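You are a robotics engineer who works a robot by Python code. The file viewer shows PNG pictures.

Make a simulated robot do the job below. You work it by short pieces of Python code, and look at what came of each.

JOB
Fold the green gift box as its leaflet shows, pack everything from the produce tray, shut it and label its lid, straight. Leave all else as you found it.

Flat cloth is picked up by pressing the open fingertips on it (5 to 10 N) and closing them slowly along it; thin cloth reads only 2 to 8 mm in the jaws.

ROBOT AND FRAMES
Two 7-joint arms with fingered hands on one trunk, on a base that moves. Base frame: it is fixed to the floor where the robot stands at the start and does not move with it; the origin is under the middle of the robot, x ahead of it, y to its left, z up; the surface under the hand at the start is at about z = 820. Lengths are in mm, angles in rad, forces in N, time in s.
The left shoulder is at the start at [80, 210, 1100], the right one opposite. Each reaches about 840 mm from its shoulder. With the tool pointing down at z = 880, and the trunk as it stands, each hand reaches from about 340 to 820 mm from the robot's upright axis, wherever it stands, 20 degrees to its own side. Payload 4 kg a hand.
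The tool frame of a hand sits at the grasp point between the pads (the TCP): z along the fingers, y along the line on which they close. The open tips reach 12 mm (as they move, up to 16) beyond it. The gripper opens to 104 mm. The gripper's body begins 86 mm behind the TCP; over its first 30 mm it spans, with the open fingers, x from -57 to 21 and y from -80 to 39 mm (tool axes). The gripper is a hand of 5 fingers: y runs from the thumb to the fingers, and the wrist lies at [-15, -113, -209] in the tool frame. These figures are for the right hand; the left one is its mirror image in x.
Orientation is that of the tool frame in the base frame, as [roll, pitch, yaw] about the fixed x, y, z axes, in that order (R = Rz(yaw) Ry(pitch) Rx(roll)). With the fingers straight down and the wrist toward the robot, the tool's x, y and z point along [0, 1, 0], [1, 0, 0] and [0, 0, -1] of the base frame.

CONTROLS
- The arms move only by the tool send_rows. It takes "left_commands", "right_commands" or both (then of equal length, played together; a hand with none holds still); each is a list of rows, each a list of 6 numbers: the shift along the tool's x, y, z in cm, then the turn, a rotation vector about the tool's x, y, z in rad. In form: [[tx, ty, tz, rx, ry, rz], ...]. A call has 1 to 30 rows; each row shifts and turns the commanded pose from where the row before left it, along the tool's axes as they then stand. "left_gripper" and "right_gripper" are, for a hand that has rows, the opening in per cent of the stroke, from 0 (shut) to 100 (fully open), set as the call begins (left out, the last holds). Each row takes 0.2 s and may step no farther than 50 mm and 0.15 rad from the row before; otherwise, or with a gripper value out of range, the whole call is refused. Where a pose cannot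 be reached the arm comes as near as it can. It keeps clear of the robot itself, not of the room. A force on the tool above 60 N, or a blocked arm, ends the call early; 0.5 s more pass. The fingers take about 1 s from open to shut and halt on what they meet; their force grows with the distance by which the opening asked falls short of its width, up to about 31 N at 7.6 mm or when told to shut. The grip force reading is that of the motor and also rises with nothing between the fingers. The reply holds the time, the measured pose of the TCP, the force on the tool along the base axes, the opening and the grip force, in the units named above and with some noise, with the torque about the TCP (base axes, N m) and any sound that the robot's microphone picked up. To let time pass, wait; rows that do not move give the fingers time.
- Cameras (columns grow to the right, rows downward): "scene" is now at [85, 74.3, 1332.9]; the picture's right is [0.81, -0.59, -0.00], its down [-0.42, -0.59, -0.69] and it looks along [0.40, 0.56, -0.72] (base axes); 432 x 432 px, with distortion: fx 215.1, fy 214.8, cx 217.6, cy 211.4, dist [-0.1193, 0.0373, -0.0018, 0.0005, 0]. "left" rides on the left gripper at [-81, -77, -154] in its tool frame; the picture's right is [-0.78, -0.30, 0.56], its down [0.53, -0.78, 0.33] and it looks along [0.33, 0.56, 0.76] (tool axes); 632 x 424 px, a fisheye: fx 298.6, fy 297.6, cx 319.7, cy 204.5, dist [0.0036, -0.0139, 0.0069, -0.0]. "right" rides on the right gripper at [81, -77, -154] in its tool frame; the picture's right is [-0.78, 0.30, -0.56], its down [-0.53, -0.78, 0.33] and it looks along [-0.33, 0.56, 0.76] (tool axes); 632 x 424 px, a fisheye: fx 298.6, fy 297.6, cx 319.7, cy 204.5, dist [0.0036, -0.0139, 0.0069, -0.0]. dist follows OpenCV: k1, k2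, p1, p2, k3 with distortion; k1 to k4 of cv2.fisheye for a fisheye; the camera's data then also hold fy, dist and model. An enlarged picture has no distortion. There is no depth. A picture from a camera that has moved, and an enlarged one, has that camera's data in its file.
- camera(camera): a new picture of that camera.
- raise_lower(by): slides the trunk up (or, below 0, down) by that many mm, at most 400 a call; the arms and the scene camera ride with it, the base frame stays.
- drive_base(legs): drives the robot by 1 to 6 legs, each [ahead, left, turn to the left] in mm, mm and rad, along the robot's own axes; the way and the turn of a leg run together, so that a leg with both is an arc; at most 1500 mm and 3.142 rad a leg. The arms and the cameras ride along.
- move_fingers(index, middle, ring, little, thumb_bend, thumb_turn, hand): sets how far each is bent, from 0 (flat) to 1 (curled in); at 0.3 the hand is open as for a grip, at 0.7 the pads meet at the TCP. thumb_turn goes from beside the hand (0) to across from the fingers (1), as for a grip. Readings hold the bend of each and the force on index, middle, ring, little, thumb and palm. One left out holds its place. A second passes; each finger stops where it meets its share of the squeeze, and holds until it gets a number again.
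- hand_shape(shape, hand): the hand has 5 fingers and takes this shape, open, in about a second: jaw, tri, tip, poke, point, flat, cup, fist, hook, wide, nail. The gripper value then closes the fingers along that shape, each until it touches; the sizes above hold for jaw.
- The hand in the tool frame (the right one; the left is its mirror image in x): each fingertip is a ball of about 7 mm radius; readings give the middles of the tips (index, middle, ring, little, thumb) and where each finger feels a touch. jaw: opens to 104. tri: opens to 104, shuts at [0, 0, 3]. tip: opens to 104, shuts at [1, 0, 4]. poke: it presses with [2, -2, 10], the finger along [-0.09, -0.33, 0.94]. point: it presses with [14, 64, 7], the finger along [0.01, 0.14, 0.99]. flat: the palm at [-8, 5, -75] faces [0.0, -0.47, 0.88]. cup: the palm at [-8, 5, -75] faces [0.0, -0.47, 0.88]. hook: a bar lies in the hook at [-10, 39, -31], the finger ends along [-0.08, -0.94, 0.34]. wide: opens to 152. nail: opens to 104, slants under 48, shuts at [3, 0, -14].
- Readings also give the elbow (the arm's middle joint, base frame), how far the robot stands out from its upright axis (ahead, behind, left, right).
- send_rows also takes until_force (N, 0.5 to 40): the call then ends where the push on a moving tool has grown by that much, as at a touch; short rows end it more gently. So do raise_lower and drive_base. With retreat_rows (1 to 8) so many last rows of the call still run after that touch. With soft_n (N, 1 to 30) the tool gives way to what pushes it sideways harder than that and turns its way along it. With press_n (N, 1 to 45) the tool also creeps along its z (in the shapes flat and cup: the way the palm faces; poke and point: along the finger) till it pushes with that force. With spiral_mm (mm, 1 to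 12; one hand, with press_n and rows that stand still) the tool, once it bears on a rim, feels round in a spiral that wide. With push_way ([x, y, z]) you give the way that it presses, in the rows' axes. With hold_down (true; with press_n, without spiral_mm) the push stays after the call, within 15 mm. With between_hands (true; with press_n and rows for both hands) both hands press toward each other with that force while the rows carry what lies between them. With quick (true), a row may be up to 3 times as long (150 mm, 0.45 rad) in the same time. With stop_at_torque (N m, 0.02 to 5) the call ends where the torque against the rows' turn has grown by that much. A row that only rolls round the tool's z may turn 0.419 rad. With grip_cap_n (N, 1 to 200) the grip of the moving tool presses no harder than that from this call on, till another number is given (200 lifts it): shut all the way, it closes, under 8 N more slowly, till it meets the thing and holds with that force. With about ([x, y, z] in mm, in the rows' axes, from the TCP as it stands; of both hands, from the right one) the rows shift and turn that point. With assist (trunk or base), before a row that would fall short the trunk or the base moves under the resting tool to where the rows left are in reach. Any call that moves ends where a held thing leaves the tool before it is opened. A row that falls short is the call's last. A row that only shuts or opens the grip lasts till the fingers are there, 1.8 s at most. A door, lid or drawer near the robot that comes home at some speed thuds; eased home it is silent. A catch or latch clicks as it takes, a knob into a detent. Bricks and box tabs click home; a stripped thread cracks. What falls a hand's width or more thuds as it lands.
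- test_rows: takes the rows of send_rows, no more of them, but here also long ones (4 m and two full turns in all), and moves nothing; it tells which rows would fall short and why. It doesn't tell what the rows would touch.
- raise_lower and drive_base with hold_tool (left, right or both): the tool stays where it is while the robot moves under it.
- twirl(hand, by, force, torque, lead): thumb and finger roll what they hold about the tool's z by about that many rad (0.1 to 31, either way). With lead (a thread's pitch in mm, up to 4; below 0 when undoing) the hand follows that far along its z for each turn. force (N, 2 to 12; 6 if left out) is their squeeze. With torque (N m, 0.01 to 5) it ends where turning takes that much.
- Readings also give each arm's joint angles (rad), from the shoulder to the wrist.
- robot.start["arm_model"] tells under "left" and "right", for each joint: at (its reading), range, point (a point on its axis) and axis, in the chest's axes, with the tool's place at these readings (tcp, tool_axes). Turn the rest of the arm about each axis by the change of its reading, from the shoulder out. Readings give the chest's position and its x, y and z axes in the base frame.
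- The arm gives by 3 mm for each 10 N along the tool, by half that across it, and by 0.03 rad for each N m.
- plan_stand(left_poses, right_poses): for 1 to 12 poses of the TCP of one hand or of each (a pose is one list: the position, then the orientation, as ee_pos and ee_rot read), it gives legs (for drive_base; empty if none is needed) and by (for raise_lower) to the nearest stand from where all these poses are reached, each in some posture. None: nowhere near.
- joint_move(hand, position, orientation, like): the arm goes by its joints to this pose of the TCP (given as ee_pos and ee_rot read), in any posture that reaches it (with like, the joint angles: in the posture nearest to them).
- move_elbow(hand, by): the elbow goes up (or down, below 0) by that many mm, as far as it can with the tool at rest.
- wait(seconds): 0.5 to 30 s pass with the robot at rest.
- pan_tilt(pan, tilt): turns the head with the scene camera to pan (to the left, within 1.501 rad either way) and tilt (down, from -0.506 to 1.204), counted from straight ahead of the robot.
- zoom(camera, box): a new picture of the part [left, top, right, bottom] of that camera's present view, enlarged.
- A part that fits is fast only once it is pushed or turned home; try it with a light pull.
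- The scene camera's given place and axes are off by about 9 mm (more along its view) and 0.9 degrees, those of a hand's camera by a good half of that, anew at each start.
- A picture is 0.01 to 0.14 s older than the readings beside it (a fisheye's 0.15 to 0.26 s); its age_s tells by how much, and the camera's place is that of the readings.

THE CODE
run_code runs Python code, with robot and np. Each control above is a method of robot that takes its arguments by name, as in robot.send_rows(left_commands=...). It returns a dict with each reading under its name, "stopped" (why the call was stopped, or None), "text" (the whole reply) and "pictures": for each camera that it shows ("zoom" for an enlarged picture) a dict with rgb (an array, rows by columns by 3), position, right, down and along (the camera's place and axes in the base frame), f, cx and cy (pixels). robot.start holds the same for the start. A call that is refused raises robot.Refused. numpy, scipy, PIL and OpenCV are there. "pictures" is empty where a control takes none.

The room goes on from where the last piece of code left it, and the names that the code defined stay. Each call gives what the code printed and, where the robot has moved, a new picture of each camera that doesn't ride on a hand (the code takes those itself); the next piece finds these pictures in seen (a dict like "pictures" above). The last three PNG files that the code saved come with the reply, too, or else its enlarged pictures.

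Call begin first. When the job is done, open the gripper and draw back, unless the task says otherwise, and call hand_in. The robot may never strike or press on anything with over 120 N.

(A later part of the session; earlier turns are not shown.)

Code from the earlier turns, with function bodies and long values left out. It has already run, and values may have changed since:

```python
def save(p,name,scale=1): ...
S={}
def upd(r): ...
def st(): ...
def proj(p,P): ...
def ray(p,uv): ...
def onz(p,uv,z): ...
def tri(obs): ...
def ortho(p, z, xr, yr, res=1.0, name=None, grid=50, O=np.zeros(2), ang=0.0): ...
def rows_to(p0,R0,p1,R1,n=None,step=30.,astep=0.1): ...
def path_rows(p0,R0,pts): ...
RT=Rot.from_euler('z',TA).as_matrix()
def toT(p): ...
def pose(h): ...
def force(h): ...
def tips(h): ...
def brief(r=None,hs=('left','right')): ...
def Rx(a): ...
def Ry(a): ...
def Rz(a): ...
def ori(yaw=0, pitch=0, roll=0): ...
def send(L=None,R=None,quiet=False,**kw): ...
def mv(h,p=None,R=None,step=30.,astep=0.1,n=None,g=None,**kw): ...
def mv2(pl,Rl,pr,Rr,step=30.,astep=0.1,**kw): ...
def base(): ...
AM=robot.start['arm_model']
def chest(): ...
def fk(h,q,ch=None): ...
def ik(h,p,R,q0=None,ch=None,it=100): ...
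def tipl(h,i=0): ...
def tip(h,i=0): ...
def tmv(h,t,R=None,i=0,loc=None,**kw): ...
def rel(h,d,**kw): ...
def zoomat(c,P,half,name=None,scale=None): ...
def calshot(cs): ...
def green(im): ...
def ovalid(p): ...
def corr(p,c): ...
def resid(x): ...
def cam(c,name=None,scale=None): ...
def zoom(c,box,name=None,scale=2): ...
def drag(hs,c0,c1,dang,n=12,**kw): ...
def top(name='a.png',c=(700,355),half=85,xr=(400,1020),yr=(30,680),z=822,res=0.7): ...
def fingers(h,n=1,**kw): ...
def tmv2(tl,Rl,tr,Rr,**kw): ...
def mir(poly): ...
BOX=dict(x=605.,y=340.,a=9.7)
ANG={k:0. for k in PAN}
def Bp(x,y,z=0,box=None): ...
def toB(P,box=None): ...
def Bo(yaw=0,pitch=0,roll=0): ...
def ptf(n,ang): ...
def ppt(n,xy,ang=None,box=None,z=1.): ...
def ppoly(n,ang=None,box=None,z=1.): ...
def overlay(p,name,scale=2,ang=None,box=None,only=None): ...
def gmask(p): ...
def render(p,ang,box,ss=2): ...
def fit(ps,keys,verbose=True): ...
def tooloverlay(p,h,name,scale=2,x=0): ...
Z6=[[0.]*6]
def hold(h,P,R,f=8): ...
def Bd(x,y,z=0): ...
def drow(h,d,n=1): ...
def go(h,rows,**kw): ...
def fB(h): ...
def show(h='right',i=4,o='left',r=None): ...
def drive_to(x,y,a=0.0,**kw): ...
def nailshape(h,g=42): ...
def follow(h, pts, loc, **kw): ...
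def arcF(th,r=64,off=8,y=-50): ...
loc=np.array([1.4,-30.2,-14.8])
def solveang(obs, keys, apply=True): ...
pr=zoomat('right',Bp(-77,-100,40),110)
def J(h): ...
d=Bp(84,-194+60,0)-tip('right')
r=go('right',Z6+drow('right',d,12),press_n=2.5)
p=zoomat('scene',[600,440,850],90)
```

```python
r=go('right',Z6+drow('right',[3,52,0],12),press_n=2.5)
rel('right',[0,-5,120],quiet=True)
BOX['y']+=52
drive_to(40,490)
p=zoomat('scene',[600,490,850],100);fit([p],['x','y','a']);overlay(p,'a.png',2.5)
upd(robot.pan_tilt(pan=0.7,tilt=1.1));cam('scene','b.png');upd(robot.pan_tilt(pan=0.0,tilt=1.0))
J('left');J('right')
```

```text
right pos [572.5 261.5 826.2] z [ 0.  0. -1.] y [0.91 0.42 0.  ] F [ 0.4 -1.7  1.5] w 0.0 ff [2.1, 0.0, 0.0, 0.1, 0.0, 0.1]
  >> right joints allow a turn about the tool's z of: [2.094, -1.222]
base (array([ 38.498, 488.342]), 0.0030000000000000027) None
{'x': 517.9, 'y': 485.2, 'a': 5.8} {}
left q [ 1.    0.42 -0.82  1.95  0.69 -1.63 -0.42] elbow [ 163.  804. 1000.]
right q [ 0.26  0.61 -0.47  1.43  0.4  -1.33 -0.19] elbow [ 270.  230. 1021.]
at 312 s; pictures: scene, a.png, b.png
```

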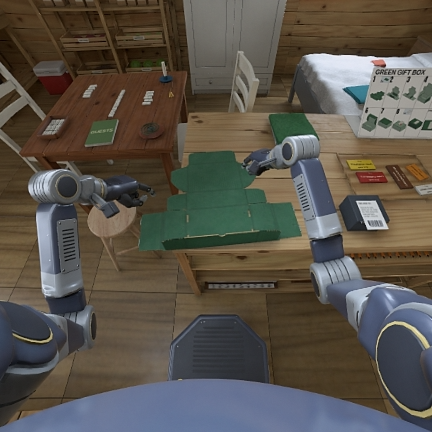

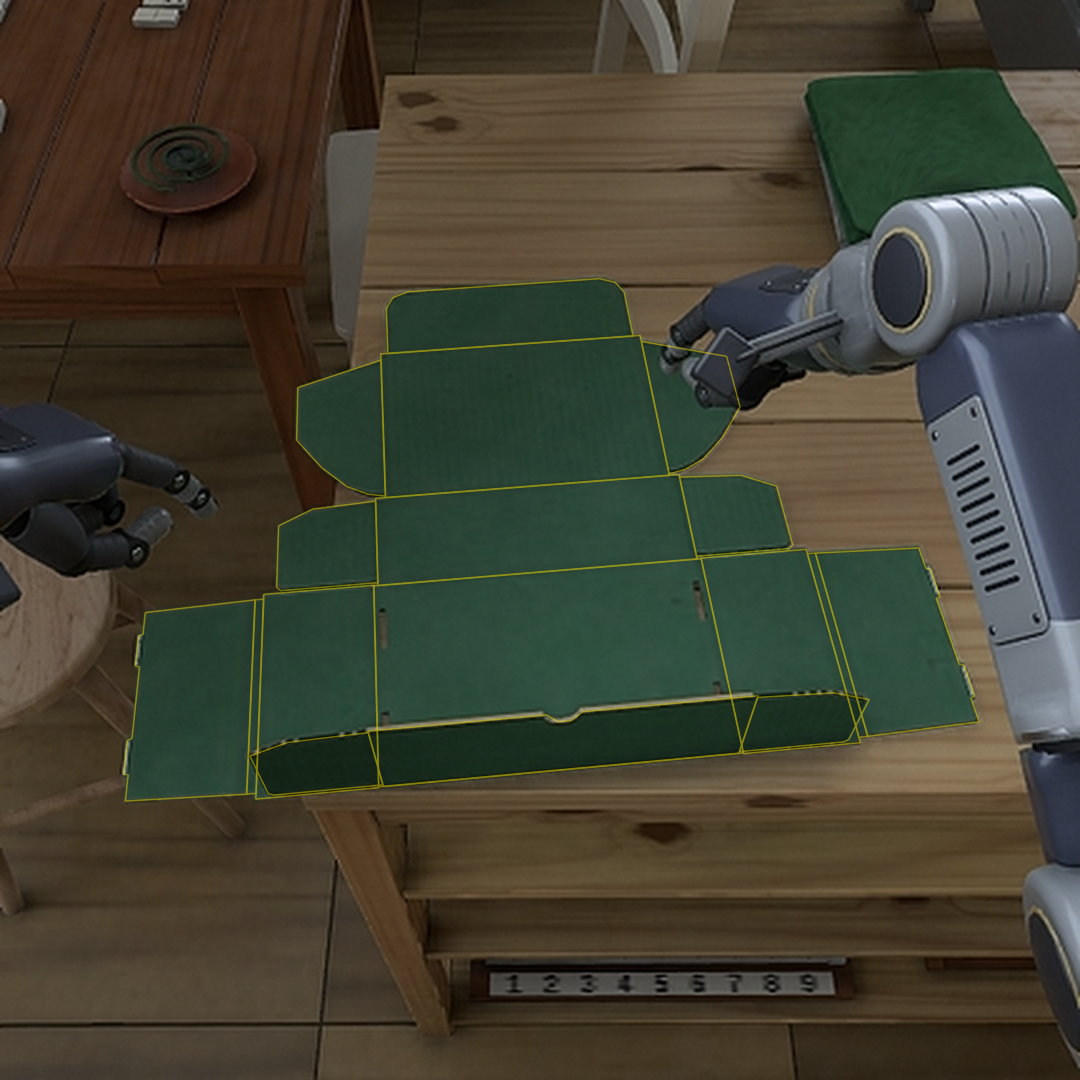

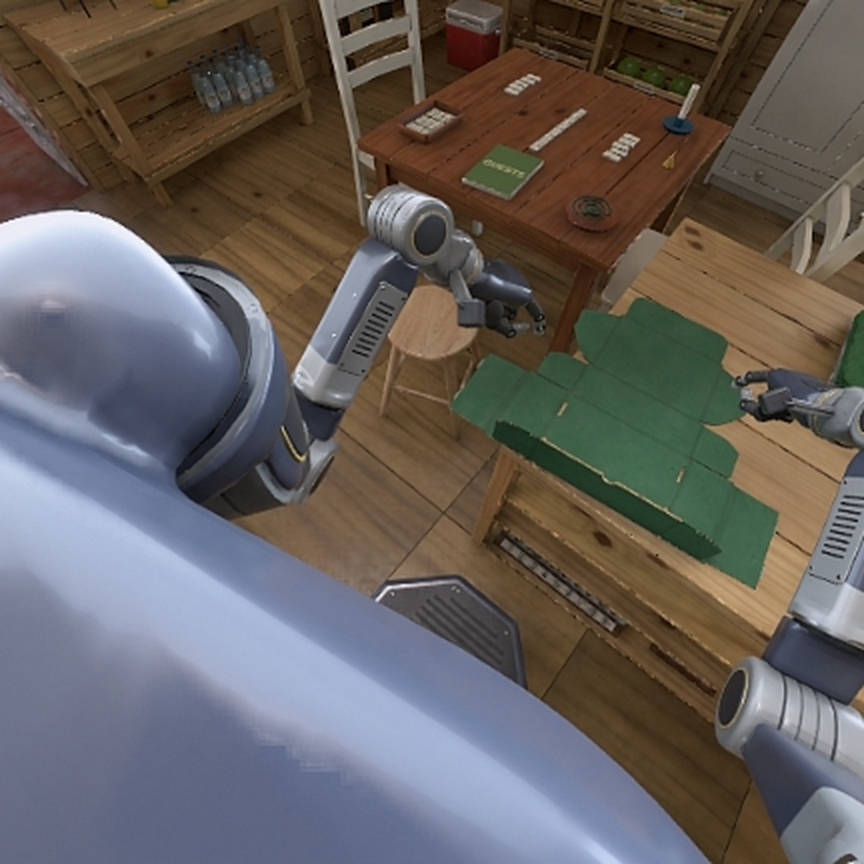

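```python
def check(h,pts,loc,dch=(0,0,0),q0=None,every=1):
    c,C=chest();ch=(c+np.array(dch,float),C);q=q0;rg=np.array(AM[h]['range'])
    for i,(t,R) in enumerate(pts):
        q,e,ea,P=ik(h,np.asarray(t)-R@np.asarray(loc),R,q,ch)
        if i%every==0: print(i,'err %.0f %.1f'%(e,ea),q.round(2),'elbow',P[3].round(0),'wrist',P[5].round(0))
    return q
def RB(M): return Rz(BOX['a'])@M@Rz(-BOX['a'])   # rotation given in box axes
def lidpt(ph,s,y,off):
    t=np.radians(ph);return Bp(77.5+s*np.cos(t)+off*np.sin(t),y,1+s*np.sin(t)-off*np.cos(t))
locT={'left':np.array([-1.4,-30.2,-14.8]),'right':np.array([1.4,-30.2,-14.8])}
locI={'left':np.array([-1.5,29.,-14.]),'right':np.array([1.5,29.,-14.])}
P1=[(lidpt(ph,170,165,8),RB(Ry(-ph))@Bo(-80,25)) for ph in range(0,76,15)]
for d in [(0,0,0),(50,0,-50)]:
    print(d);check('left',P1,locT['left'],d)
P2=[(lidpt(ph,288,30,8),Bo(-10,0)) for ph in range(35,141,15)]
for d in [(0,0,0),(50,0,-50)]:
    print(d);check('left',P2,locI['left'],d)
```

```text
(0, 0, 0)
0 err 46 13.5 [ 0.2   1.05 -0.6   0.05  1.76 -1.03 -2.  ] elbow [ 362.  761. 1113.] wrist [635. 795. 990.]
1 err 21 6.4 [ 0.22  1.08 -0.58  0.05  1.83 -1.1  -2.22] elbow [ 366.  767. 1121.] wrist [ 641.  808. 1006.]
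2 err 0 0.0 [ 0.3   1.   -0.56  0.25  1.85 -1.15 -2.36] elbow [ 348.  784. 1102.] wrist [ 633.  822. 1016.]
3 err 0 0.0 [ 0.49  0.74 -0.6   0.79  1.78 -1.07 -2.38] elbow [ 281.  801. 1046.] wrist [ 581.  816. 1027.]
4 err 0 0.0 [ 0.61  0.54 -0.6   1.09  1.76 -1.05 -2.57] elbow [ 227.  790. 1012.] wrist [ 527.  811. 1025.]
5 err 0 0.0 [ 0.69  0.35 -0.57  1.27  1.79 -1.1  -2.85] elbow [178. 765. 990.] wrist [ 476.  806. 1009.]
(50, 0, -50)
0 err 14 4.4 [ 0.24  1.1  -0.61  0.05  1.74 -1.24 -1.94] elbow [ 417.  773. 1075.] wrist [693. 820. 965.]
1 err 0 0.0 [ 0.37  0.98 -0.62  0.42  1.72 -1.23 -1.97] elbow [ 387.  798. 1046.] wrist [681. 826. 991.]
2 err 0 0.0 [ 0.54  0.78 -0.65  0.88  1.65 -1.15 -1.98] elbow [ 333.  813. 1003.] wrist [ 633.  822. 1016.]
3 err 0 0.0 [ 0.66  0.61 -0.65  1.2   1.61 -1.11 -2.11] elbow [285. 807. 972.] wrist [ 581.  816. 1027.]
4 err 0 0.0 [ 0.76  0.42 -0.64  1.43  1.61 -1.11 -2.33] elbow [238. 784. 947.] wrist [ 527.  811. 1025.]
5 err 0 0.0 [ 0.86  0.22 -0.63  1.59  1.65 -1.17 -2.63] elbow [191. 746. 931.] wrist [ 476.  806. 1009.]
(0, 0, 0)
0 err 0 0.0 [-0.17  1.34 -0.69  0.16  0.52 -0.83  0.26] elbow [ 404.  666. 1192.] wrist [ 690.  574. 1175.]
1 err 0 0.0 [ 0.01  1.2  -0.75  0.77  0.44 -1.19  0.44] elbow [ 392.  718. 1154.] wrist [ 641.  569. 1232.]
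2 err 0 0.0 [ 0.1   1.13 -0.77  1.15  0.42 -1.45  0.54] elbow [ 380.  741. 1136.] wrist [ 579.  563. 1274.]
3 err 0 0.0 [ 0.14  1.06 -0.79  1.48  0.4  -1.68  0.65] elbow [ 368.  751. 1118.] wrist [ 509.  556. 1298.]
4 err 0 0.0 [ 0.16  0.98 -0.83  1.76  0.37 -1.87  0.76] elbow [ 354.  753. 1099.] wrist [ 434.  548. 1304.]
5 err 0 0.0 [ 0.21  0.94 -1.01  2.    0.39 -1.99  0.97] elbow [ 345.  767. 1092.] wrist [ 361.  541. 1290.]
6 err 0 0.0 [ 0.29  1.02 -1.36  2.18  0.48 -1.99  1.34] elbow [ 354.  793. 1116.] wrist [ 293.  534. 1257.]
7 err 0 0.0 [ 0.28  0.94 -1.66  2.26  0.32 -1.99  1.57] elbow [ 345.  788. 1101.] wrist [ 237.  528. 1207.]
(50, 0, -50)
0 err 0 0.0 [ 0.02  1.18 -0.74  0.78  0.43 -1.18  0.43] elbow [ 439.  720. 1098.] wrist [ 690.  574. 1175.]
1 err 0 0.0 [ 0.09  1.16 -0.74  1.1   0.42 -1.44  0.51] elbow [ 435.  738. 1094.] wrist [ 641.  569. 1232.]
2 err 0 0.0 [ 0.12  1.14 -0.74  1.39  0.43 -1.68  0.59] elbow [ 431.  747. 1089.] wrist [ 579.  563. 1274.]
3 err 0 0.0 [ 0.13  1.12 -0.74  1.65  0.44 -1.9   0.7 ] elbow [ 427.  748. 1082.] wrist [ 509.  556. 1299.]
4 err 0 0.0 [ 0.28  1.28 -1.02  1.9   0.74 -1.96  1.08] elbow [ 437.  795. 1132.] wrist [ 434.  548. 1304.]
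5 err 0 0.0 [ 0.3   1.43 -1.2   2.12  0.94 -1.97  1.45] elbow [ 445.  807. 1178.] wrist [ 360.  541. 1290.]
6 err 0 0.0 [ 0.2   1.5  -1.38  2.29  1.01 -1.98  1.82] elbow [ 457.  781. 1203.] wrist [ 293.  534. 1257.]
7 err 0 0.0 [ 0.    1.49 -1.65  2.38  0.94 -1.99  2.19] elbow [ 467.  722. 1205.] wrist [ 237.  528. 1208.]
at 312 s; pictures: none, as the robot has not moved
```

```python
mv('right',[480,250,980],ori(50,0),quiet=True)
drive_to(105,500,0.08)
nailshape('left');fingers('left',2,index=0.0)
P1=[(lidpt(ph,170,165,8),RB(Ry(-ph))@Bo(-68,25)) for ph in range(0,76,15)]
check('left',P1,locT['left'])
tmv('right',Bp(-5,-50,120),Bo(82,0),quiet=True);J('right')
hold('right',Bp(-5,-50,9),Bo(82,0),12);J('right')
tmv('left',Bp(248,205,70),Bo(-68,25),i=4);J('left')
print(S['left_fingertips'])
```

```text
base (array([102.35 , 502.133]), 0.08100000000000002) None
0 err 12 3.4 [ 0.12  0.99 -0.59  0.05  1.84 -1.02 -1.95] elbow [ 402.  777. 1101.] wrist [668. 811. 964.]
1 err 0 0.0 [ 0.27  0.84 -0.61  0.46  1.8  -0.99 -2.  ] elbow [ 361.  802. 1065.] wrist [650. 817. 982.]
2 err 0 0.0 [ 0.42  0.64 -0.63  0.86  1.75 -0.92 -2.08] elbow [ 306.  809. 1028.] wrist [606. 813. 999.]
3 err 0 0.0 [ 0.52  0.46 -0.61  1.12  1.75 -0.92 -2.29] elbow [ 258.  795. 1003.] wrist [ 558.  808. 1004.]
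4 err 0 0.0 [ 0.6   0.28 -0.58  1.3   1.81 -0.99 -2.57] elbow [213. 769. 986.] wrist [511. 804. 997.]
5 err 0 0.0 [ 0.66  0.12 -0.54  1.4   1.89 -1.12 -2.9 ] elbow [173. 738. 979.] wrist [468. 799. 977.]
right q [ 0.59  0.39 -0.48  1.72  0.89 -1.9  -1.21] elbow [284. 244. 992.]
hold right [ -4.3 -50.4   8.1] [-1.5 -3.5 10.1] [9.8, 0.0, 0.0, 0.1, 0.1, 0.0] None
right q [ 0.62  0.24 -0.49  1.46  0.79 -1.66 -1.51] elbow [245. 261. 983.]
left pos [760.1 687.8 889.1] z [ 0.2  -0.38 -0.91] y [ 0.43 -0.8   0.42] F [ 0.7 -0.4 -0.9] w 112.0 ff [0.0, 0.1, 0.0, 0.1, 0.0, 0.1]
  >> left joints allow a turn about the tool's z of: [0.0, -2.967]
left q [ 0.27  1.02 -0.51  0.28  1.61 -1.19 -1.73] elbow [ 396.  812. 1107.]
[[-11.4, 95.4, -25.1], [9.0, -2.4, -46.9], [25.1, -7.6, -54.7], [36.1, -8.4, -61.7], [-2.2, -29.6, -14.1]]
at 330 s; pictures: scene
```

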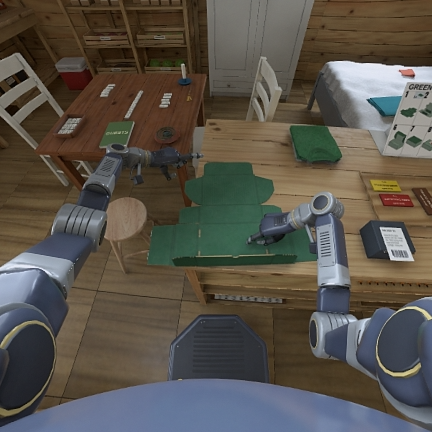

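```python
P1=[(lidpt(ph,165,167,8),RB(Ry(-ph))@Bo(-50,25)) for ph in range(0,76,15)]
check('left',[(Bp(235,195,-11),Bo(-50,25))]+P1,locT['left'])
tmv('left',Bp(235,197,40),Bo(-50,25),i=4,quiet=True)
tmv('left',Bp(235,197,-11),Bo(-50,25),i=4,until_force=4);J('left')
tmv('left',Bp(242,167,-11),Bo(-50,25),i=4,until_force=3);J('left')
print(toB(tips('left')))
zoomat('left',tip('left',4),90,'a.png')
```

```text
0 err 0 0.0 [ 0.26  0.78 -0.47  0.42  1.63 -0.82 -1.69] elbow [ 349.  793. 1052.] wrist [631. 824. 950.]
1 err 0 0.0 [ 0.19  0.8  -0.47  0.39  1.64 -0.77 -1.67] elbow [ 358.  781. 1056.] wrist [641. 797. 954.]
2 err 0 0.0 [ 0.29  0.61 -0.46  0.77  1.63 -0.72 -1.79] elbow [ 308.  784. 1021.] wrist [604. 794. 969.]
3 err 0 0.0 [ 0.34  0.45 -0.41  1.01  1.73 -0.72 -2.05] elbow [265. 771. 999.] wrist [565. 790. 974.]
4 err 0 0.0 [ 0.34  0.3  -0.33  1.17  1.89 -0.78 -2.39] elbow [227. 753. 985.] wrist [525. 786. 969.]
5 err 0 0.0 [ 0.34  0.17 -0.27  1.26  2.08 -0.92 -2.74] elbow [192. 736. 979.] wrist [488. 782. 954.]
6 err 0 0.0 [-0.81  0.13  1.07  1.27  2.04 -1.23 -2.98] elbow [175. 686. 979.] wrist [457. 779. 929.]
left pos [755.  683.3 807.1] z [ 0.3  -0.29 -0.91] y [ 0.65 -0.64  0.42] F [ 0.3  1.1 -0.1] w 112.0 ff [0.0, 0.0, 0.0, 0.0, 0.0, 0.0]
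  >> left joints allow a turn about the tool's z of: [0.175, -0.524]
left q [ 0.28  0.76 -0.5   0.45  1.62 -0.82 -1.68] elbow [ 347.  796. 1048.]
left pos [767.1 655.4 808.7] z [ 0.3  -0.3  -0.91] y [ 0.65 -0.63  0.42] F [-0.2  0.2 -0.2] w 112.0 ff [0.0, 0.1, 0.0, 0.1, 0.1, 0.0]
  >> left joints allow a turn about the tool's z of: [0.175, -0.349]
left q [ 0.2   0.79 -0.47  0.4   1.64 -0.77 -1.68] elbow [ 358.  782. 1057.]
[[304.943  78.917  51.971]
 [257.895 167.037  30.115]
 [265.13  183.519  34.92 ]
 [271.221 193.417  40.884]
 [242.348 167.995 -11.098]]
at 336 s; pictures: scene, a.png
```

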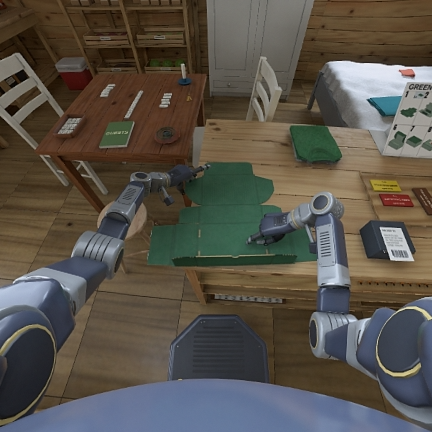

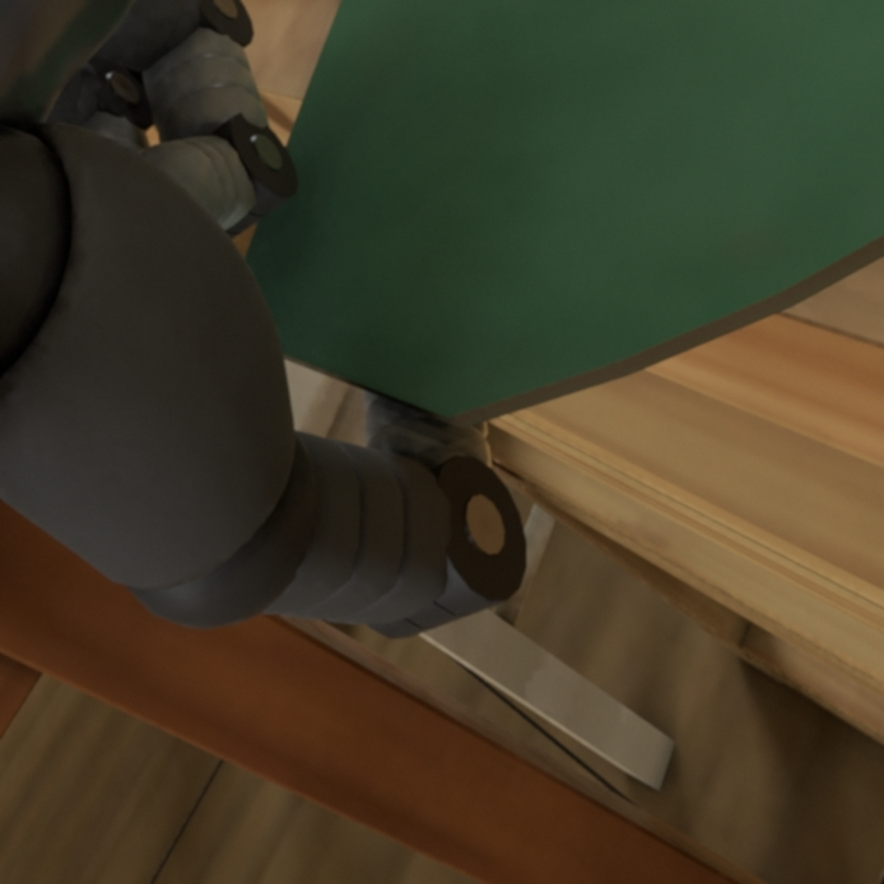

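```python
def show(h='right',i=4,o=None,r=None):
    o=o or('left' if h=='right' else 'right')
    print(toB(tip(h,i)).round(1),fB(h).round(1),S[h+'_finger forces'],'|',toB(tip(o)).round(1),fB(o).round(1),r and r['stopped'])
for ph in [3,8,15,22,30,40,50,60]:
    r=follow('left',[(lidpt(ph,165,166,8),RB(Ry(-ph))@Bo(-50,25))],locT['left'],step=10,quiet=True);print(ph,end=' ');show('left',r=r)
    if ph>5 and S['left_finger forces'][4]<0.4: break
J('left')
ANG['B']=55;ANG['lid']=8;ANG['dL']=10
p=zoomat('scene',[600,490,900],100);overlay(p,'a.png',2.5)
```

```text
3 [242.2 164.6   2.6] [-0.5  0.8 -1.1] [0.0, 0.1, 0.0, 0.0, 0.7, 0.0] | [ -3.8 -49.   10.2] [-1.2 -1.2 11.4] None
8 [242.8 166.2  17.6] [-0.3 -0.9 -2.3] [0.0, 0.0, 0.0, 0.0, 1.0, 0.1] | [ -3.8 -49.1  10.1] [-2.1 -1.  11.3] None
15 [239.2 166.6  35.1] [ 0.7  0.9 -1.7] [0.0, 0.1, 0.2, 0.1, 1.2, 0.0] | [ -3.7 -49.   10.1] [-1.1 -1.6 11.6] None
22 [232.8 165.4  56.2] [ 0.  -0.2 -1. ] [0.1, 0.1, 0.0, 0.0, 1.8, 0.1] | [ -3.8 -49.   10.1] [-1.7 -1.4 12.8] None
30 [223.  166.4  74.7] [-0.1  0.  -2. ] [0.0, 0.0, 0.1, 0.0, 2.0, 0.0] | [ -3.7 -49.   10.1] [-2.7 -1.9 12.2] None
40 [208.9 168.2 100.1] [ 0.2  0.7 -2.4] [0.1, 0.0, 0.0, 0.0, 2.0, 0.0] | [ -3.8 -48.9  10. ] [-2.5 -1.5 11.8] None
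50 [190.1 164.7 122.3] [ 2.5  0.  -0.4] [0.0, 0.0, 0.0, 0.0, 1.6, 0.1] | [ -3.8 -48.8  10.3] [-0.8 -0.4 11.6] None
60 [168.5 165.9 140. ] [ 1.7 -0.1 -0.9] [0.1, 0.0, 0.0, 0.0, 1.9, 0.1] | [ -3.9 -48.9  10.1] [-2.1 -1.4 11.7] None
left q [ 0.33  0.16 -0.26  1.27  2.06 -0.92 -2.73] elbow [193. 734. 980.]
at 344 s; pictures: scene, a.png
```

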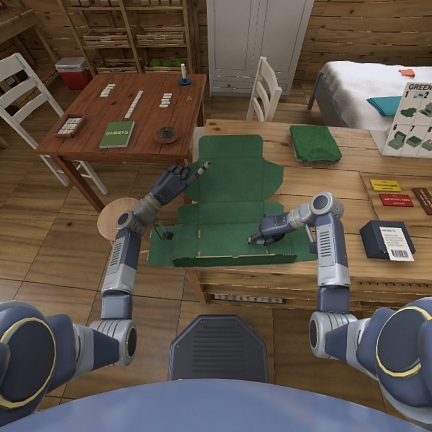

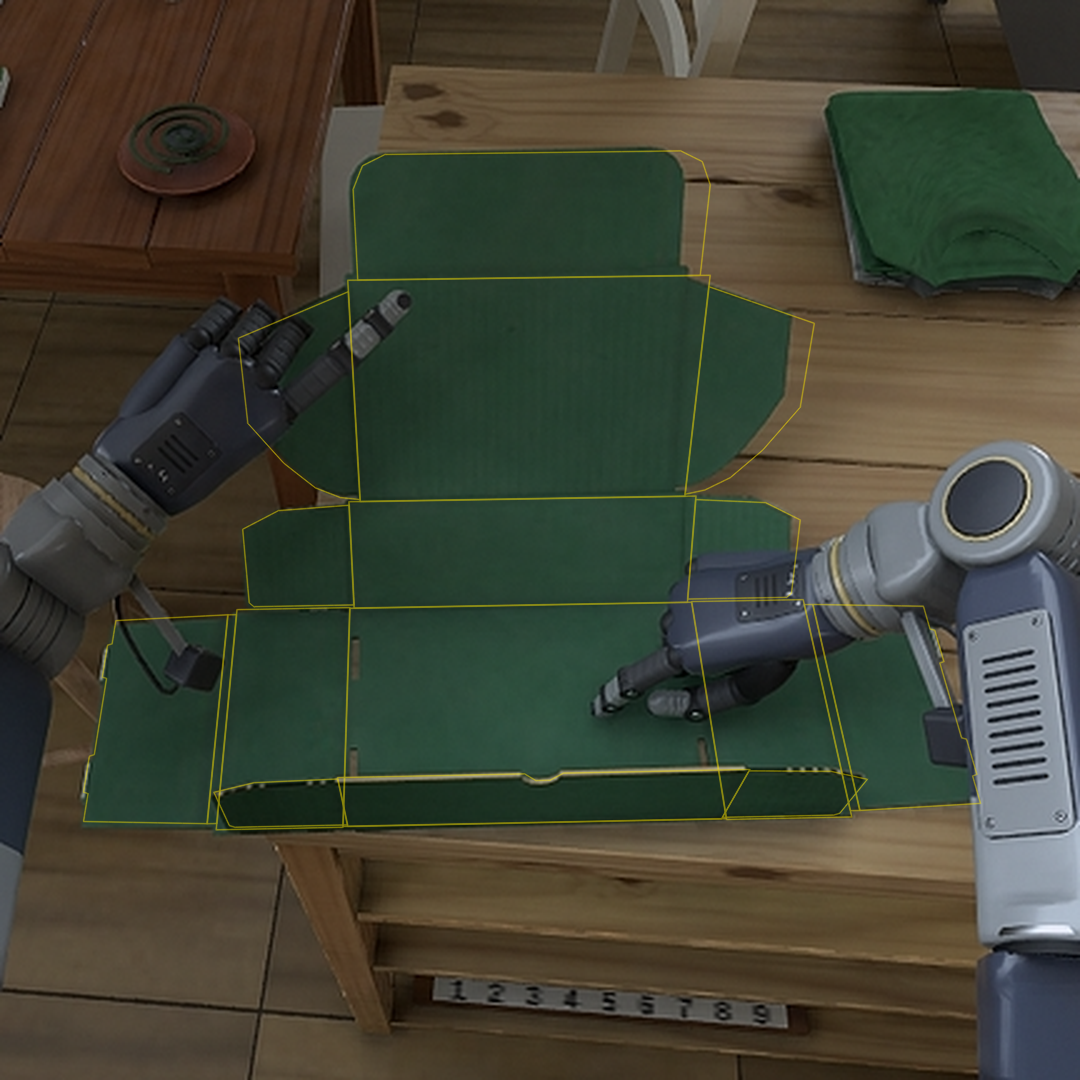

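```python
def campos(h,p=None,R=None):
    if p is None: p,R=pose(h)
    return p+R@np.array([81 if h=='right' else -81,-77,-154.])
print(toB(campos('left')))
for ph in [66,72,77]:
    r=follow('left',[(lidpt(ph,165,166,8),RB(Ry(-60))@Bo(-50,25))],locT['left'],step=10,quiet=True);print(ph,end=' ');show('left',r=r)
upd(robot.wait(seconds=3))
for ph in [60,50,40,32,25]:
    r=follow('left',[(lidpt(ph,165,166,8),RB(Ry(-min(ph,60)))@Bo(-50,25))],locT['left'],step=10,quiet=True);print(ph,end=' ');show('left',r=r)
    if S['left_finger forces'][4]<0.2: break
rel('left',Bd(0,50,0))
ANG['B']=35;ANG['lid']=0;ANG['dL']=0
p=zoomat('scene',[600,490,900],100);fit([p],['B','lid']);overlay(p,'a.png',2.5)
```

```text
[ 13.053 192.337  84.263]
66 [151.6 165.7 147. ] [ 0.7  0.3 -0.3] [0.1, 0.0, 0.0, 0.0, 1.5, 0.0] | [ -4.3 -49.6   9.3] [-2.1 -1.5 11.6] None
72 [136.4 167.1 155.2] [ 1.3 -0.4 -2.1] [0.0, 0.1, 0.1, 0.1, 1.7, 0.0] | [ -4.3 -49.6   9.3] [-1.8 -1.4 12.4] None
77 [123.5 166.2 159.8] [ 1.8 -0.1  0.3] [0.0, 0.1, 0.0, 0.0, 1.5, 0.1] | [ -5.  -48.9   8.2] [-2.3  0.  11.8] None
60 [164.8 165.1 141.1] [ 0.3  0.3 -0.7] [0.0, 0.1, 0.0, 0.1, 1.1, 0.1] | [ -4.3 -49.5   8.5] [-0.3  0.  11.7] None
50 [190.6 167.8 121. ] [ 0.6 -0.1 -0.1] [0.0, 0.0, 0.0, 0.0, 0.4, 0.1] | [ -3.7 -49.6   8.3] [-1.4 -0.5 12.8] None
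40 [210.8 165.9 102.6] [-0.9  0.5  0.3] [0.0, 0.0, 0.0, 0.1, 0.0, 0.1] | [ -3.6 -49.5   8.4] [-0.8  0.6 13. ] None
left pos [725.4 699.5 933.3] z [ 0.82 -0.24 -0.51] y [ 0.24 -0.68  0.7 ] F [ 0.2  0.6 -0.5] w 112.1 ff [0.0, 0.1, 0.1, 0.0, 0.1, 0.0]
  >> left joints allow a turn about the tool's z of: [4.712, -1.047]
{'x': 517.9, 'y': 485.2, 'a': 5.8} {'B': 26.3, 'lid': 7.5}
at 355 s; pictures: scene, a.png
```

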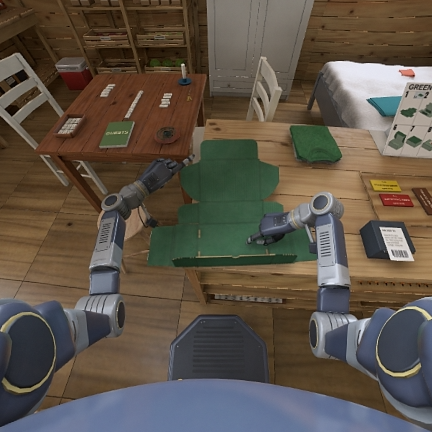

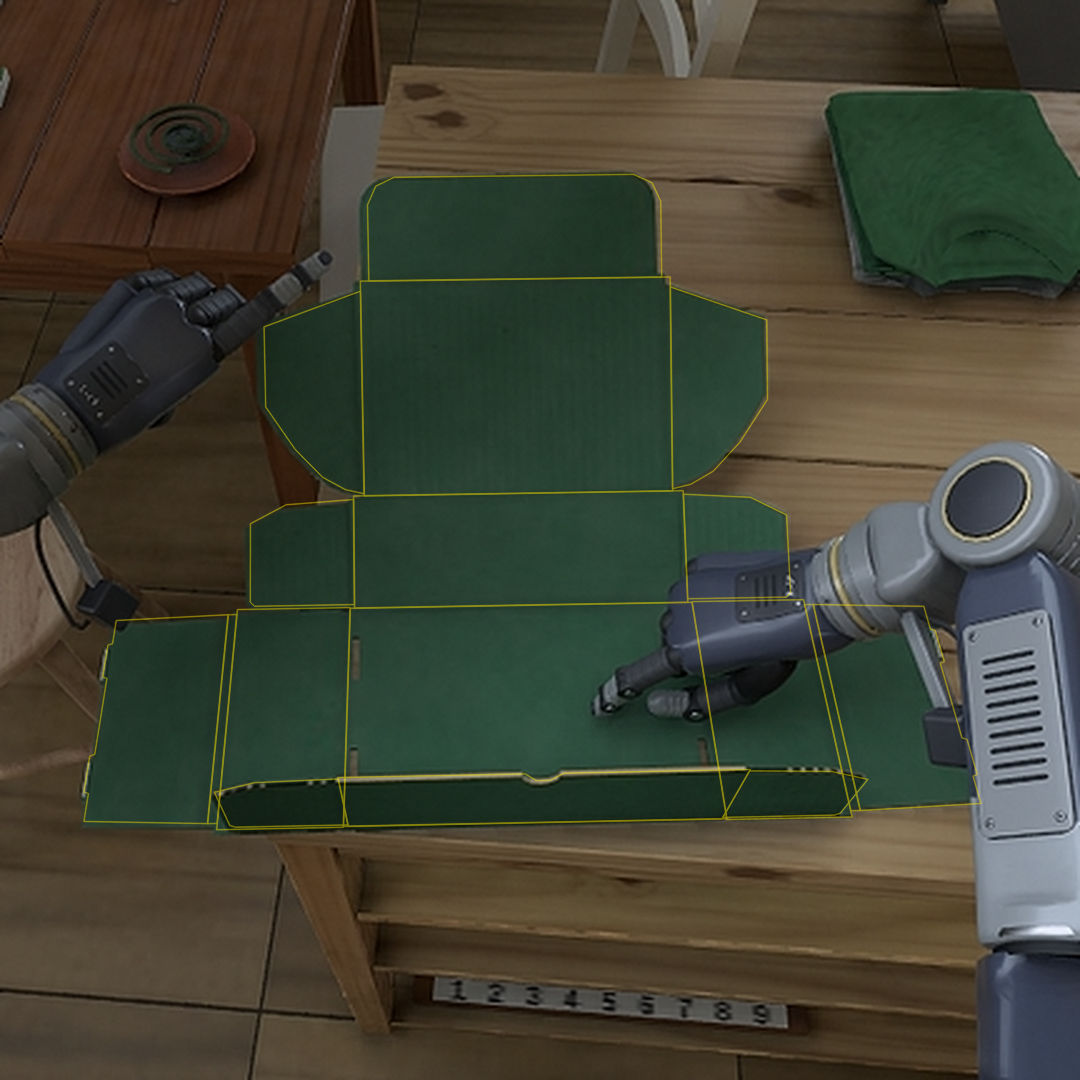

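```python
rel('left',Bd(-30,40,40),quiet=True)
mv('left',Bp(90,300,130),Bo(-45,15));J('left')
pl=zoomat('left',Bp(200,30,80),130)
pr=zoomat('right',Bp(200,-60,80),130)
p=zoomat('scene',[600,490,900],100)
fit([p,pl,pr],['x','y','a','B','lid','tuck','dL','dR'])
overlay(p,'a.png',2.5);overlay(pl,'b.png',1.5);overlay(pr,'c.png',1.5)
```

```text
left pos [577.4 791.6 948.6] z [ 0.21 -0.16 -0.97] y [ 0.75 -0.61  0.26] F [-0.2 -0.5  0.6] w 112.0 ff [0.0, 0.0, 0.2, 0.1, 0.0, 0.0]
  >> left joints allow a turn about the tool's z of: [2.618, -2.443]
left q [ 0.81  0.35 -0.4   1.65  0.94 -1.49 -1.  ] elbow [216. 789. 990.]
{'x': 517.8, 'y': 482.1, 'a': 6.8} {'B': 33.6, 'lid': -0.6, 'tuck': 1.8, 'dL': 16.6, 'dR': 1.8}
at 358 s; pictures: scene, a.png, b.png, c.png
```

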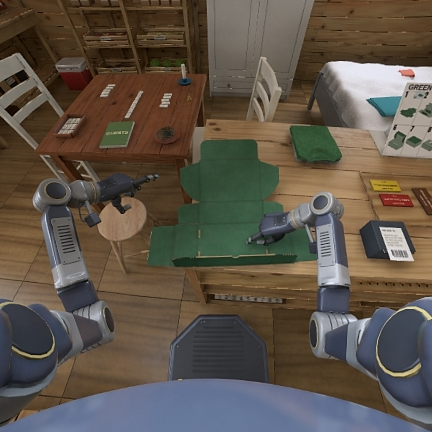

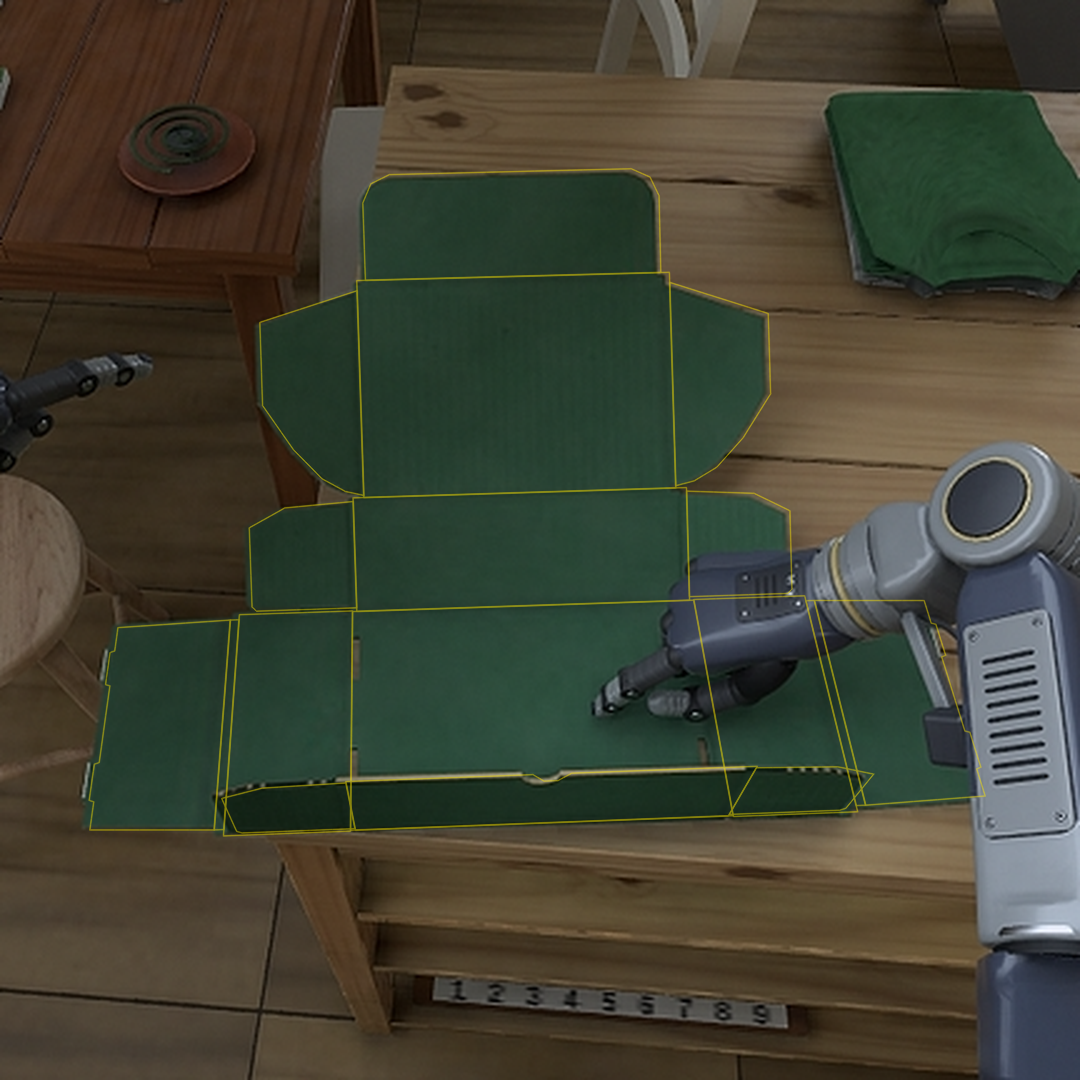

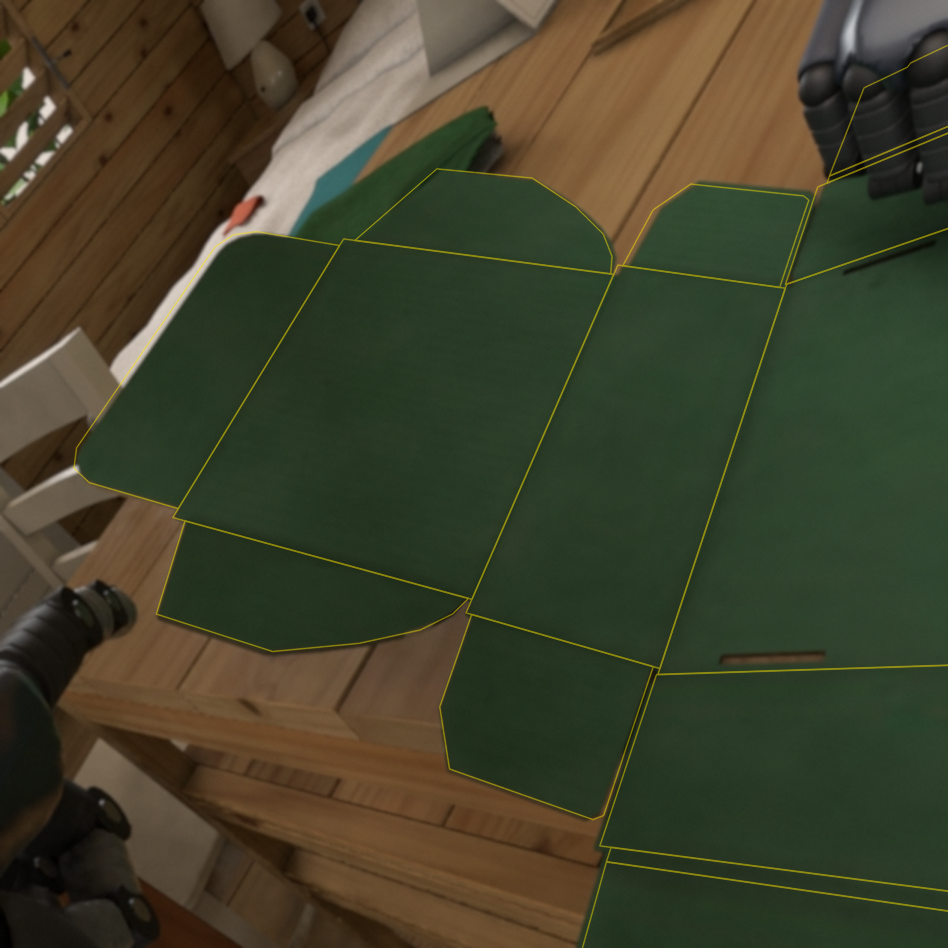

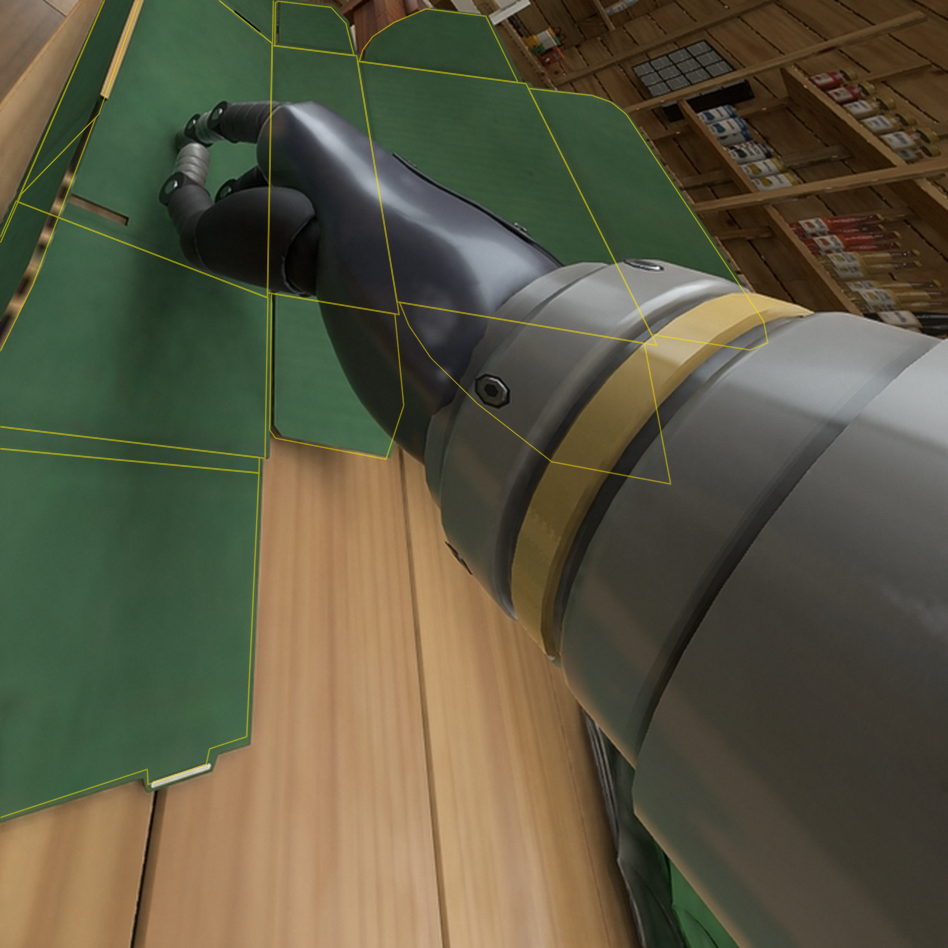

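```python
QN={'left':np.array([0.7,0.5,-0.6,1.4,0.9,-1.2,-0.7]),'right':np.array([0.45,0.45,-0.45,1.4,0.7,-1.3,-0.8])}
def standcheck(x,y,a,z,paths,verbose=False):
    ch=(np.array([x+2,y,z]),Rz(np.degrees(a)));out=[]
    for h,pts,loc in paths:
        q=QN[h].copy();rg=np.array(AM[h]['range']);we=0;wm=9
        for t,R in pts:
            q,e,ea,P=ik(h,np.asarray(t)-R@np.asarray(loc),R,q,ch,it=60)
            m=np.minimum(q-rg[:,0],rg[:,1]-q);we=max(we,e+3*ea);wm=min(wm,m.min())
            if verbose: print(h,'err %.0f %.1f'%(e,ea),q.round(2),'elbow',P[3].round(0),'wrist',P[5].round(0))
        out+=[round(we,1),round(wm,2)]
    return out
locR={'left':np.array([-11.4,95.4,-25.1]),'right':np.array([11.,95.9,-24.7])}
locP={'left':np.array([-13.,59,2]),'right':np.array([13.5,61,1])}
def rodpose(ph,y=98,s=88): return lidpt(ph,s,y,8),RB(Ry(-max(0,ph-90)*0.5))@Bo(-90,26-max(0,ph-90)*0.15)
PL=[rodpose(28,200)]+[rodpose(ph) for ph in(28,60,95,135)]
PR=[(Bp(-5,-50,110),Bo(82,0)),(Bp(-5,-50,9),Bo(82,0)),(Bp(-48,-102,9),Bo(88,10))]
for x,y,a,z in[(100,600,-0.3,1200),(100,650,-0.4,1200),(100,680,-0.5,1250),(100,650,-0.3,1170),(100,700,-0.6,1200),(110,620,-0.45,1220)]:
    print(x,y,a,z,standcheck(x,y,a,z,[('left',PL,locR['left']),('right',PR,locP['right'])]))
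pp=cam('scene');print(onz(pp,[[128,215],[110,215],[146,215],[128,232]],450),S['chest position'])
```

```text
100 600 -0.3 1200 [np.float64(0.1), np.float64(0.34), np.float64(0.0), np.float64(0.09)]
100 650 -0.4 1200 [np.float64(0.1), np.float64(0.36), np.float64(0.0), np.float64(0.09)]
100 680 -0.5 1250 [np.float64(0.2), np.float64(0.42), np.float64(0.1), np.float64(0.14)]
100 650 -0.3 1170 [np.float64(0.1), np.float64(0.39), np.float64(0.0), np.float64(0.02)]
100 700 -0.6 1200 [np.float64(0.1), np.float64(0.31), np.float64(5.6), np.float64(0.02)]
110 620 -0.45 1220 [np.float64(0.2), np.float64(0.29), np.float64(0.0), np.float64(0.16)]
[[ 808.099 1078.624  450.   ]
 [ 798.843 1187.617  450.   ]
 [ 817.068  972.061  450.   ]
 [ 700.532 1045.645  450.   ]] [-78.1, 507.9, 1277.7]
at 358 s; pictures: none, as the robot has not moved
```

```python
rel('right',[0,0,110],quiet=True)
mv2([440,800,1060],ori(-25,20),[480,300,1050],ori(45,15))
drive_to(105,630,-0.42)
r=upd(robot.raise_lower(by=-55));brief(r);J('left');J('right')
fingers('left',3,thumb_bend=0.0,thumb_turn=0.0,middle=1,ring=1,little=1);print(S['left_bend'],S['left_fingertips'])
upd(robot.pan_tilt(pan=0.1,tilt=0.9))
p=zoomat('scene',[600,490,900],100);fit([p],['x','y','a']);overlay(p,'a.png',2.5)
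```

```text
left pos [ 440.1  800.5 1059.9] z [ 0.31 -0.15 -0.94] y [ 0.85 -0.4   0.34] F [0.2 0.2 0.1] w 112.0 ff [0.0, 0.0, 0.0, 0.1, 0.0, 0.1]
right pos [ 477.1  298.2 1049.8] z [ 0.18  0.18 -0.97] y [0.68 0.69 0.26] F [ 0.5  0.  -0.2] w 96.2 ff [0.0, 0.0, 0.0, 0.0, 0.0, 0.0]
  >> left joints allow a turn about the tool's z of: [3.491, -0.698]
  >> right joints allow a turn about the tool's z of: [0.698, -3.491]
base (array([110.722, 629.124]), -0.425) None
left pos [ 544.8  730.2 1006.1] z [ 0.2  -0.28 -0.94] y [ 0.55 -0.76  0.34] F [-0.2  0.2  0.2] w 112.0 ff [0.0, 0.0, 0.0, 0.1, 0.0, 0.0]
right pos [334.3 273.1 995.7] z [ 0.25  0.07 -0.97] y [0.93 0.27 0.26] F [0.1 0.6 0.3] w 96.2 ff [0.0, 0.1, 0.0, 0.1, 0.0, 0.0]
left q [ 1.06  0.16 -0.17  2.27  1.09 -1.88 -0.74] elbow [287. 808. 924.]
right q [ 0.84  0.19 -0.13  2.26  1.04 -1.97 -0.75] elbow [103. 368. 924.]
[0.0, 1.0, 1.0, 1.0, 0.03, 0.1] [[-11.4, 95.4, -25.1], [9.5, -7.4, -57.2], [25.2, -8.6, -62.5], [35.7, -9.4, -67.4], [-105.3, -50.4, -80.0]]
{'x': 516.6, 'y': 487.2, 'a': 6.4} {}
at 372 s; pictures: scene, a.png
```

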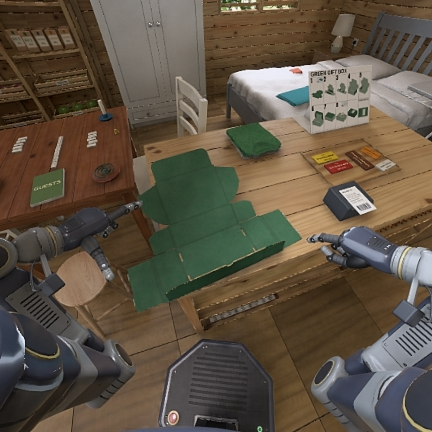

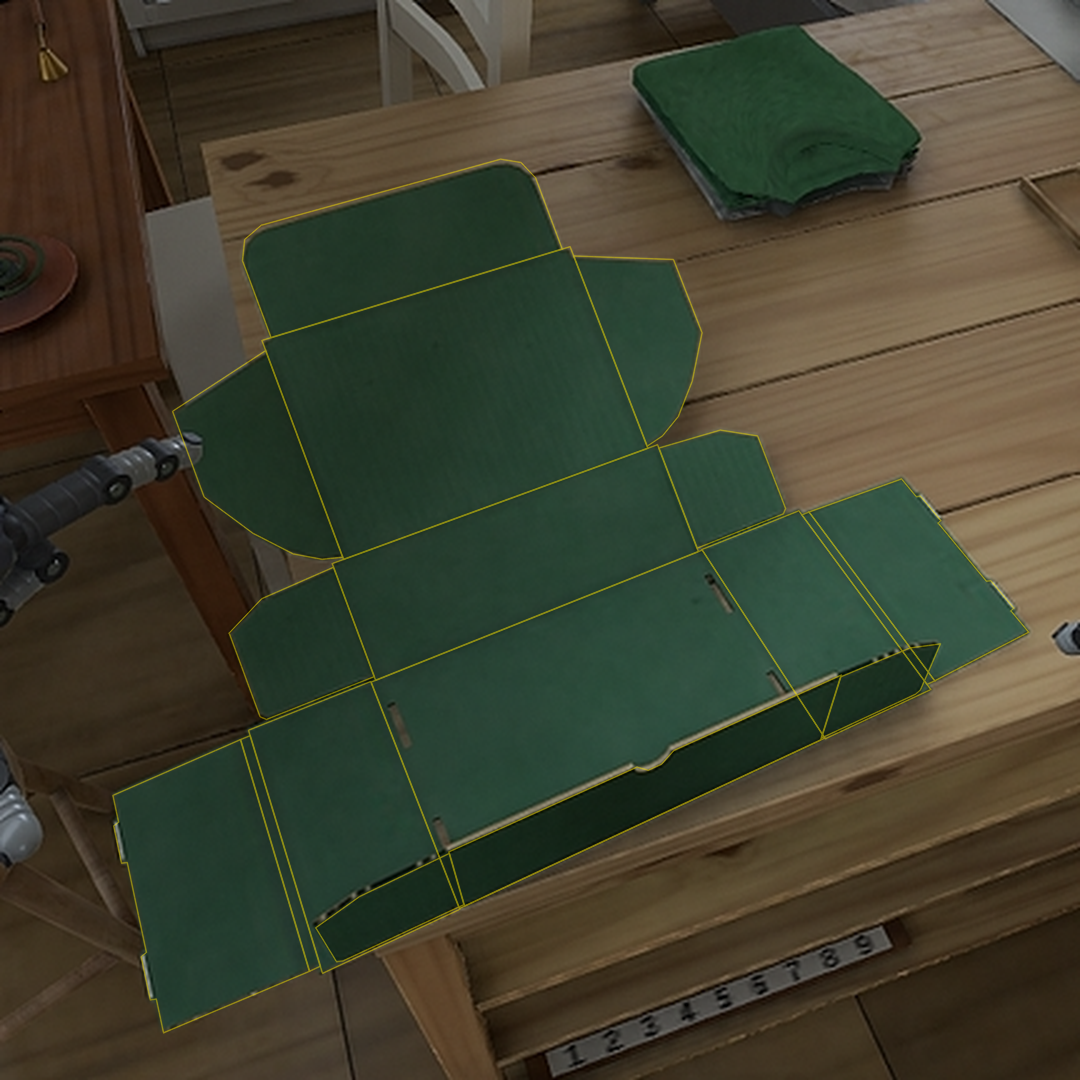

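```python
tmv('right',Bp(-5,-50,120),Bo(82,0),quiet=True)
hold('right',Bp(-5,-50,9),Bo(82,0),14);J('right')
t,R=rodpose(30,215)
tmv('left',t+Bd(0,15,130),R,quiet=True)
tmv('left',t,R,until_force=4);J('left');print(toB(tips('left')),toB(campos('left')))
t,R=rodpose(30,96)
tmv('left',t,R,until_force=3);J('left');print(toB(tips('left')))
p=zoomat('scene',Bp(150,100,40),60);overlay(p,'a.png',2.5)
pl=zoomat('left',Bp(150,120,40),100,'b.png')
```

```text
hold right [ -3.3 -49.4   6.9] [-0.3 -4.1 12.3] [11.9, 0.1, 0.0, 0.0, 0.0, 0.1] None
right q [ 0.24  0.77 -0.7   1.    1.14 -1.65 -1.58] elbow [243. 271. 998.]
left pos [650.7 794.7 795.6] z [ 0.05 -0.44 -0.9 ] y [ 0.1  -0.89  0.44] F [-0.   0.2  0.1] w 168.6 ff [0.0, 0.1, 0.1, 0.0, 0.0, 0.1]
  >> left joints allow a turn about the tool's z of: [1.396, -3.491]
left q [ 1.15  0.52 -0.44  0.96  1.28 -1.74 -1.81] elbow [362. 886. 953.]
[[156.166 215.992  40.081]
 [176.883 322.476  23.738]
 [192.562 325.92   28.016]
 [203.044 328.817  32.096]
 [ 60.338 372.438  35.421]] [ 85.985 427.37   79.769]
left pos [663.9 675.4 793.9] z [ 0.05 -0.43 -0.9 ] y [ 0.1  -0.89  0.44] F [-0.2  0.2  0.5] w 168.6 ff [0.1, 0.0, 0.1, 0.0, 0.0, 0.0]
  >> left joints allow a turn about the tool's z of: [1.745, -4.189]
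left q [ 0.92  0.42 -0.46  1.09  1.29 -1.5  -1.65] elbow [354. 848. 940.]
[[155.209  94.526  37.228]
 [176.819 202.23   22.155]
 [192.51  205.626  26.432]
 [203.001 208.486  30.513]
 [ 60.385 252.376  34.156]]
at 392 s; pictures: scene, a.png, b.png
```

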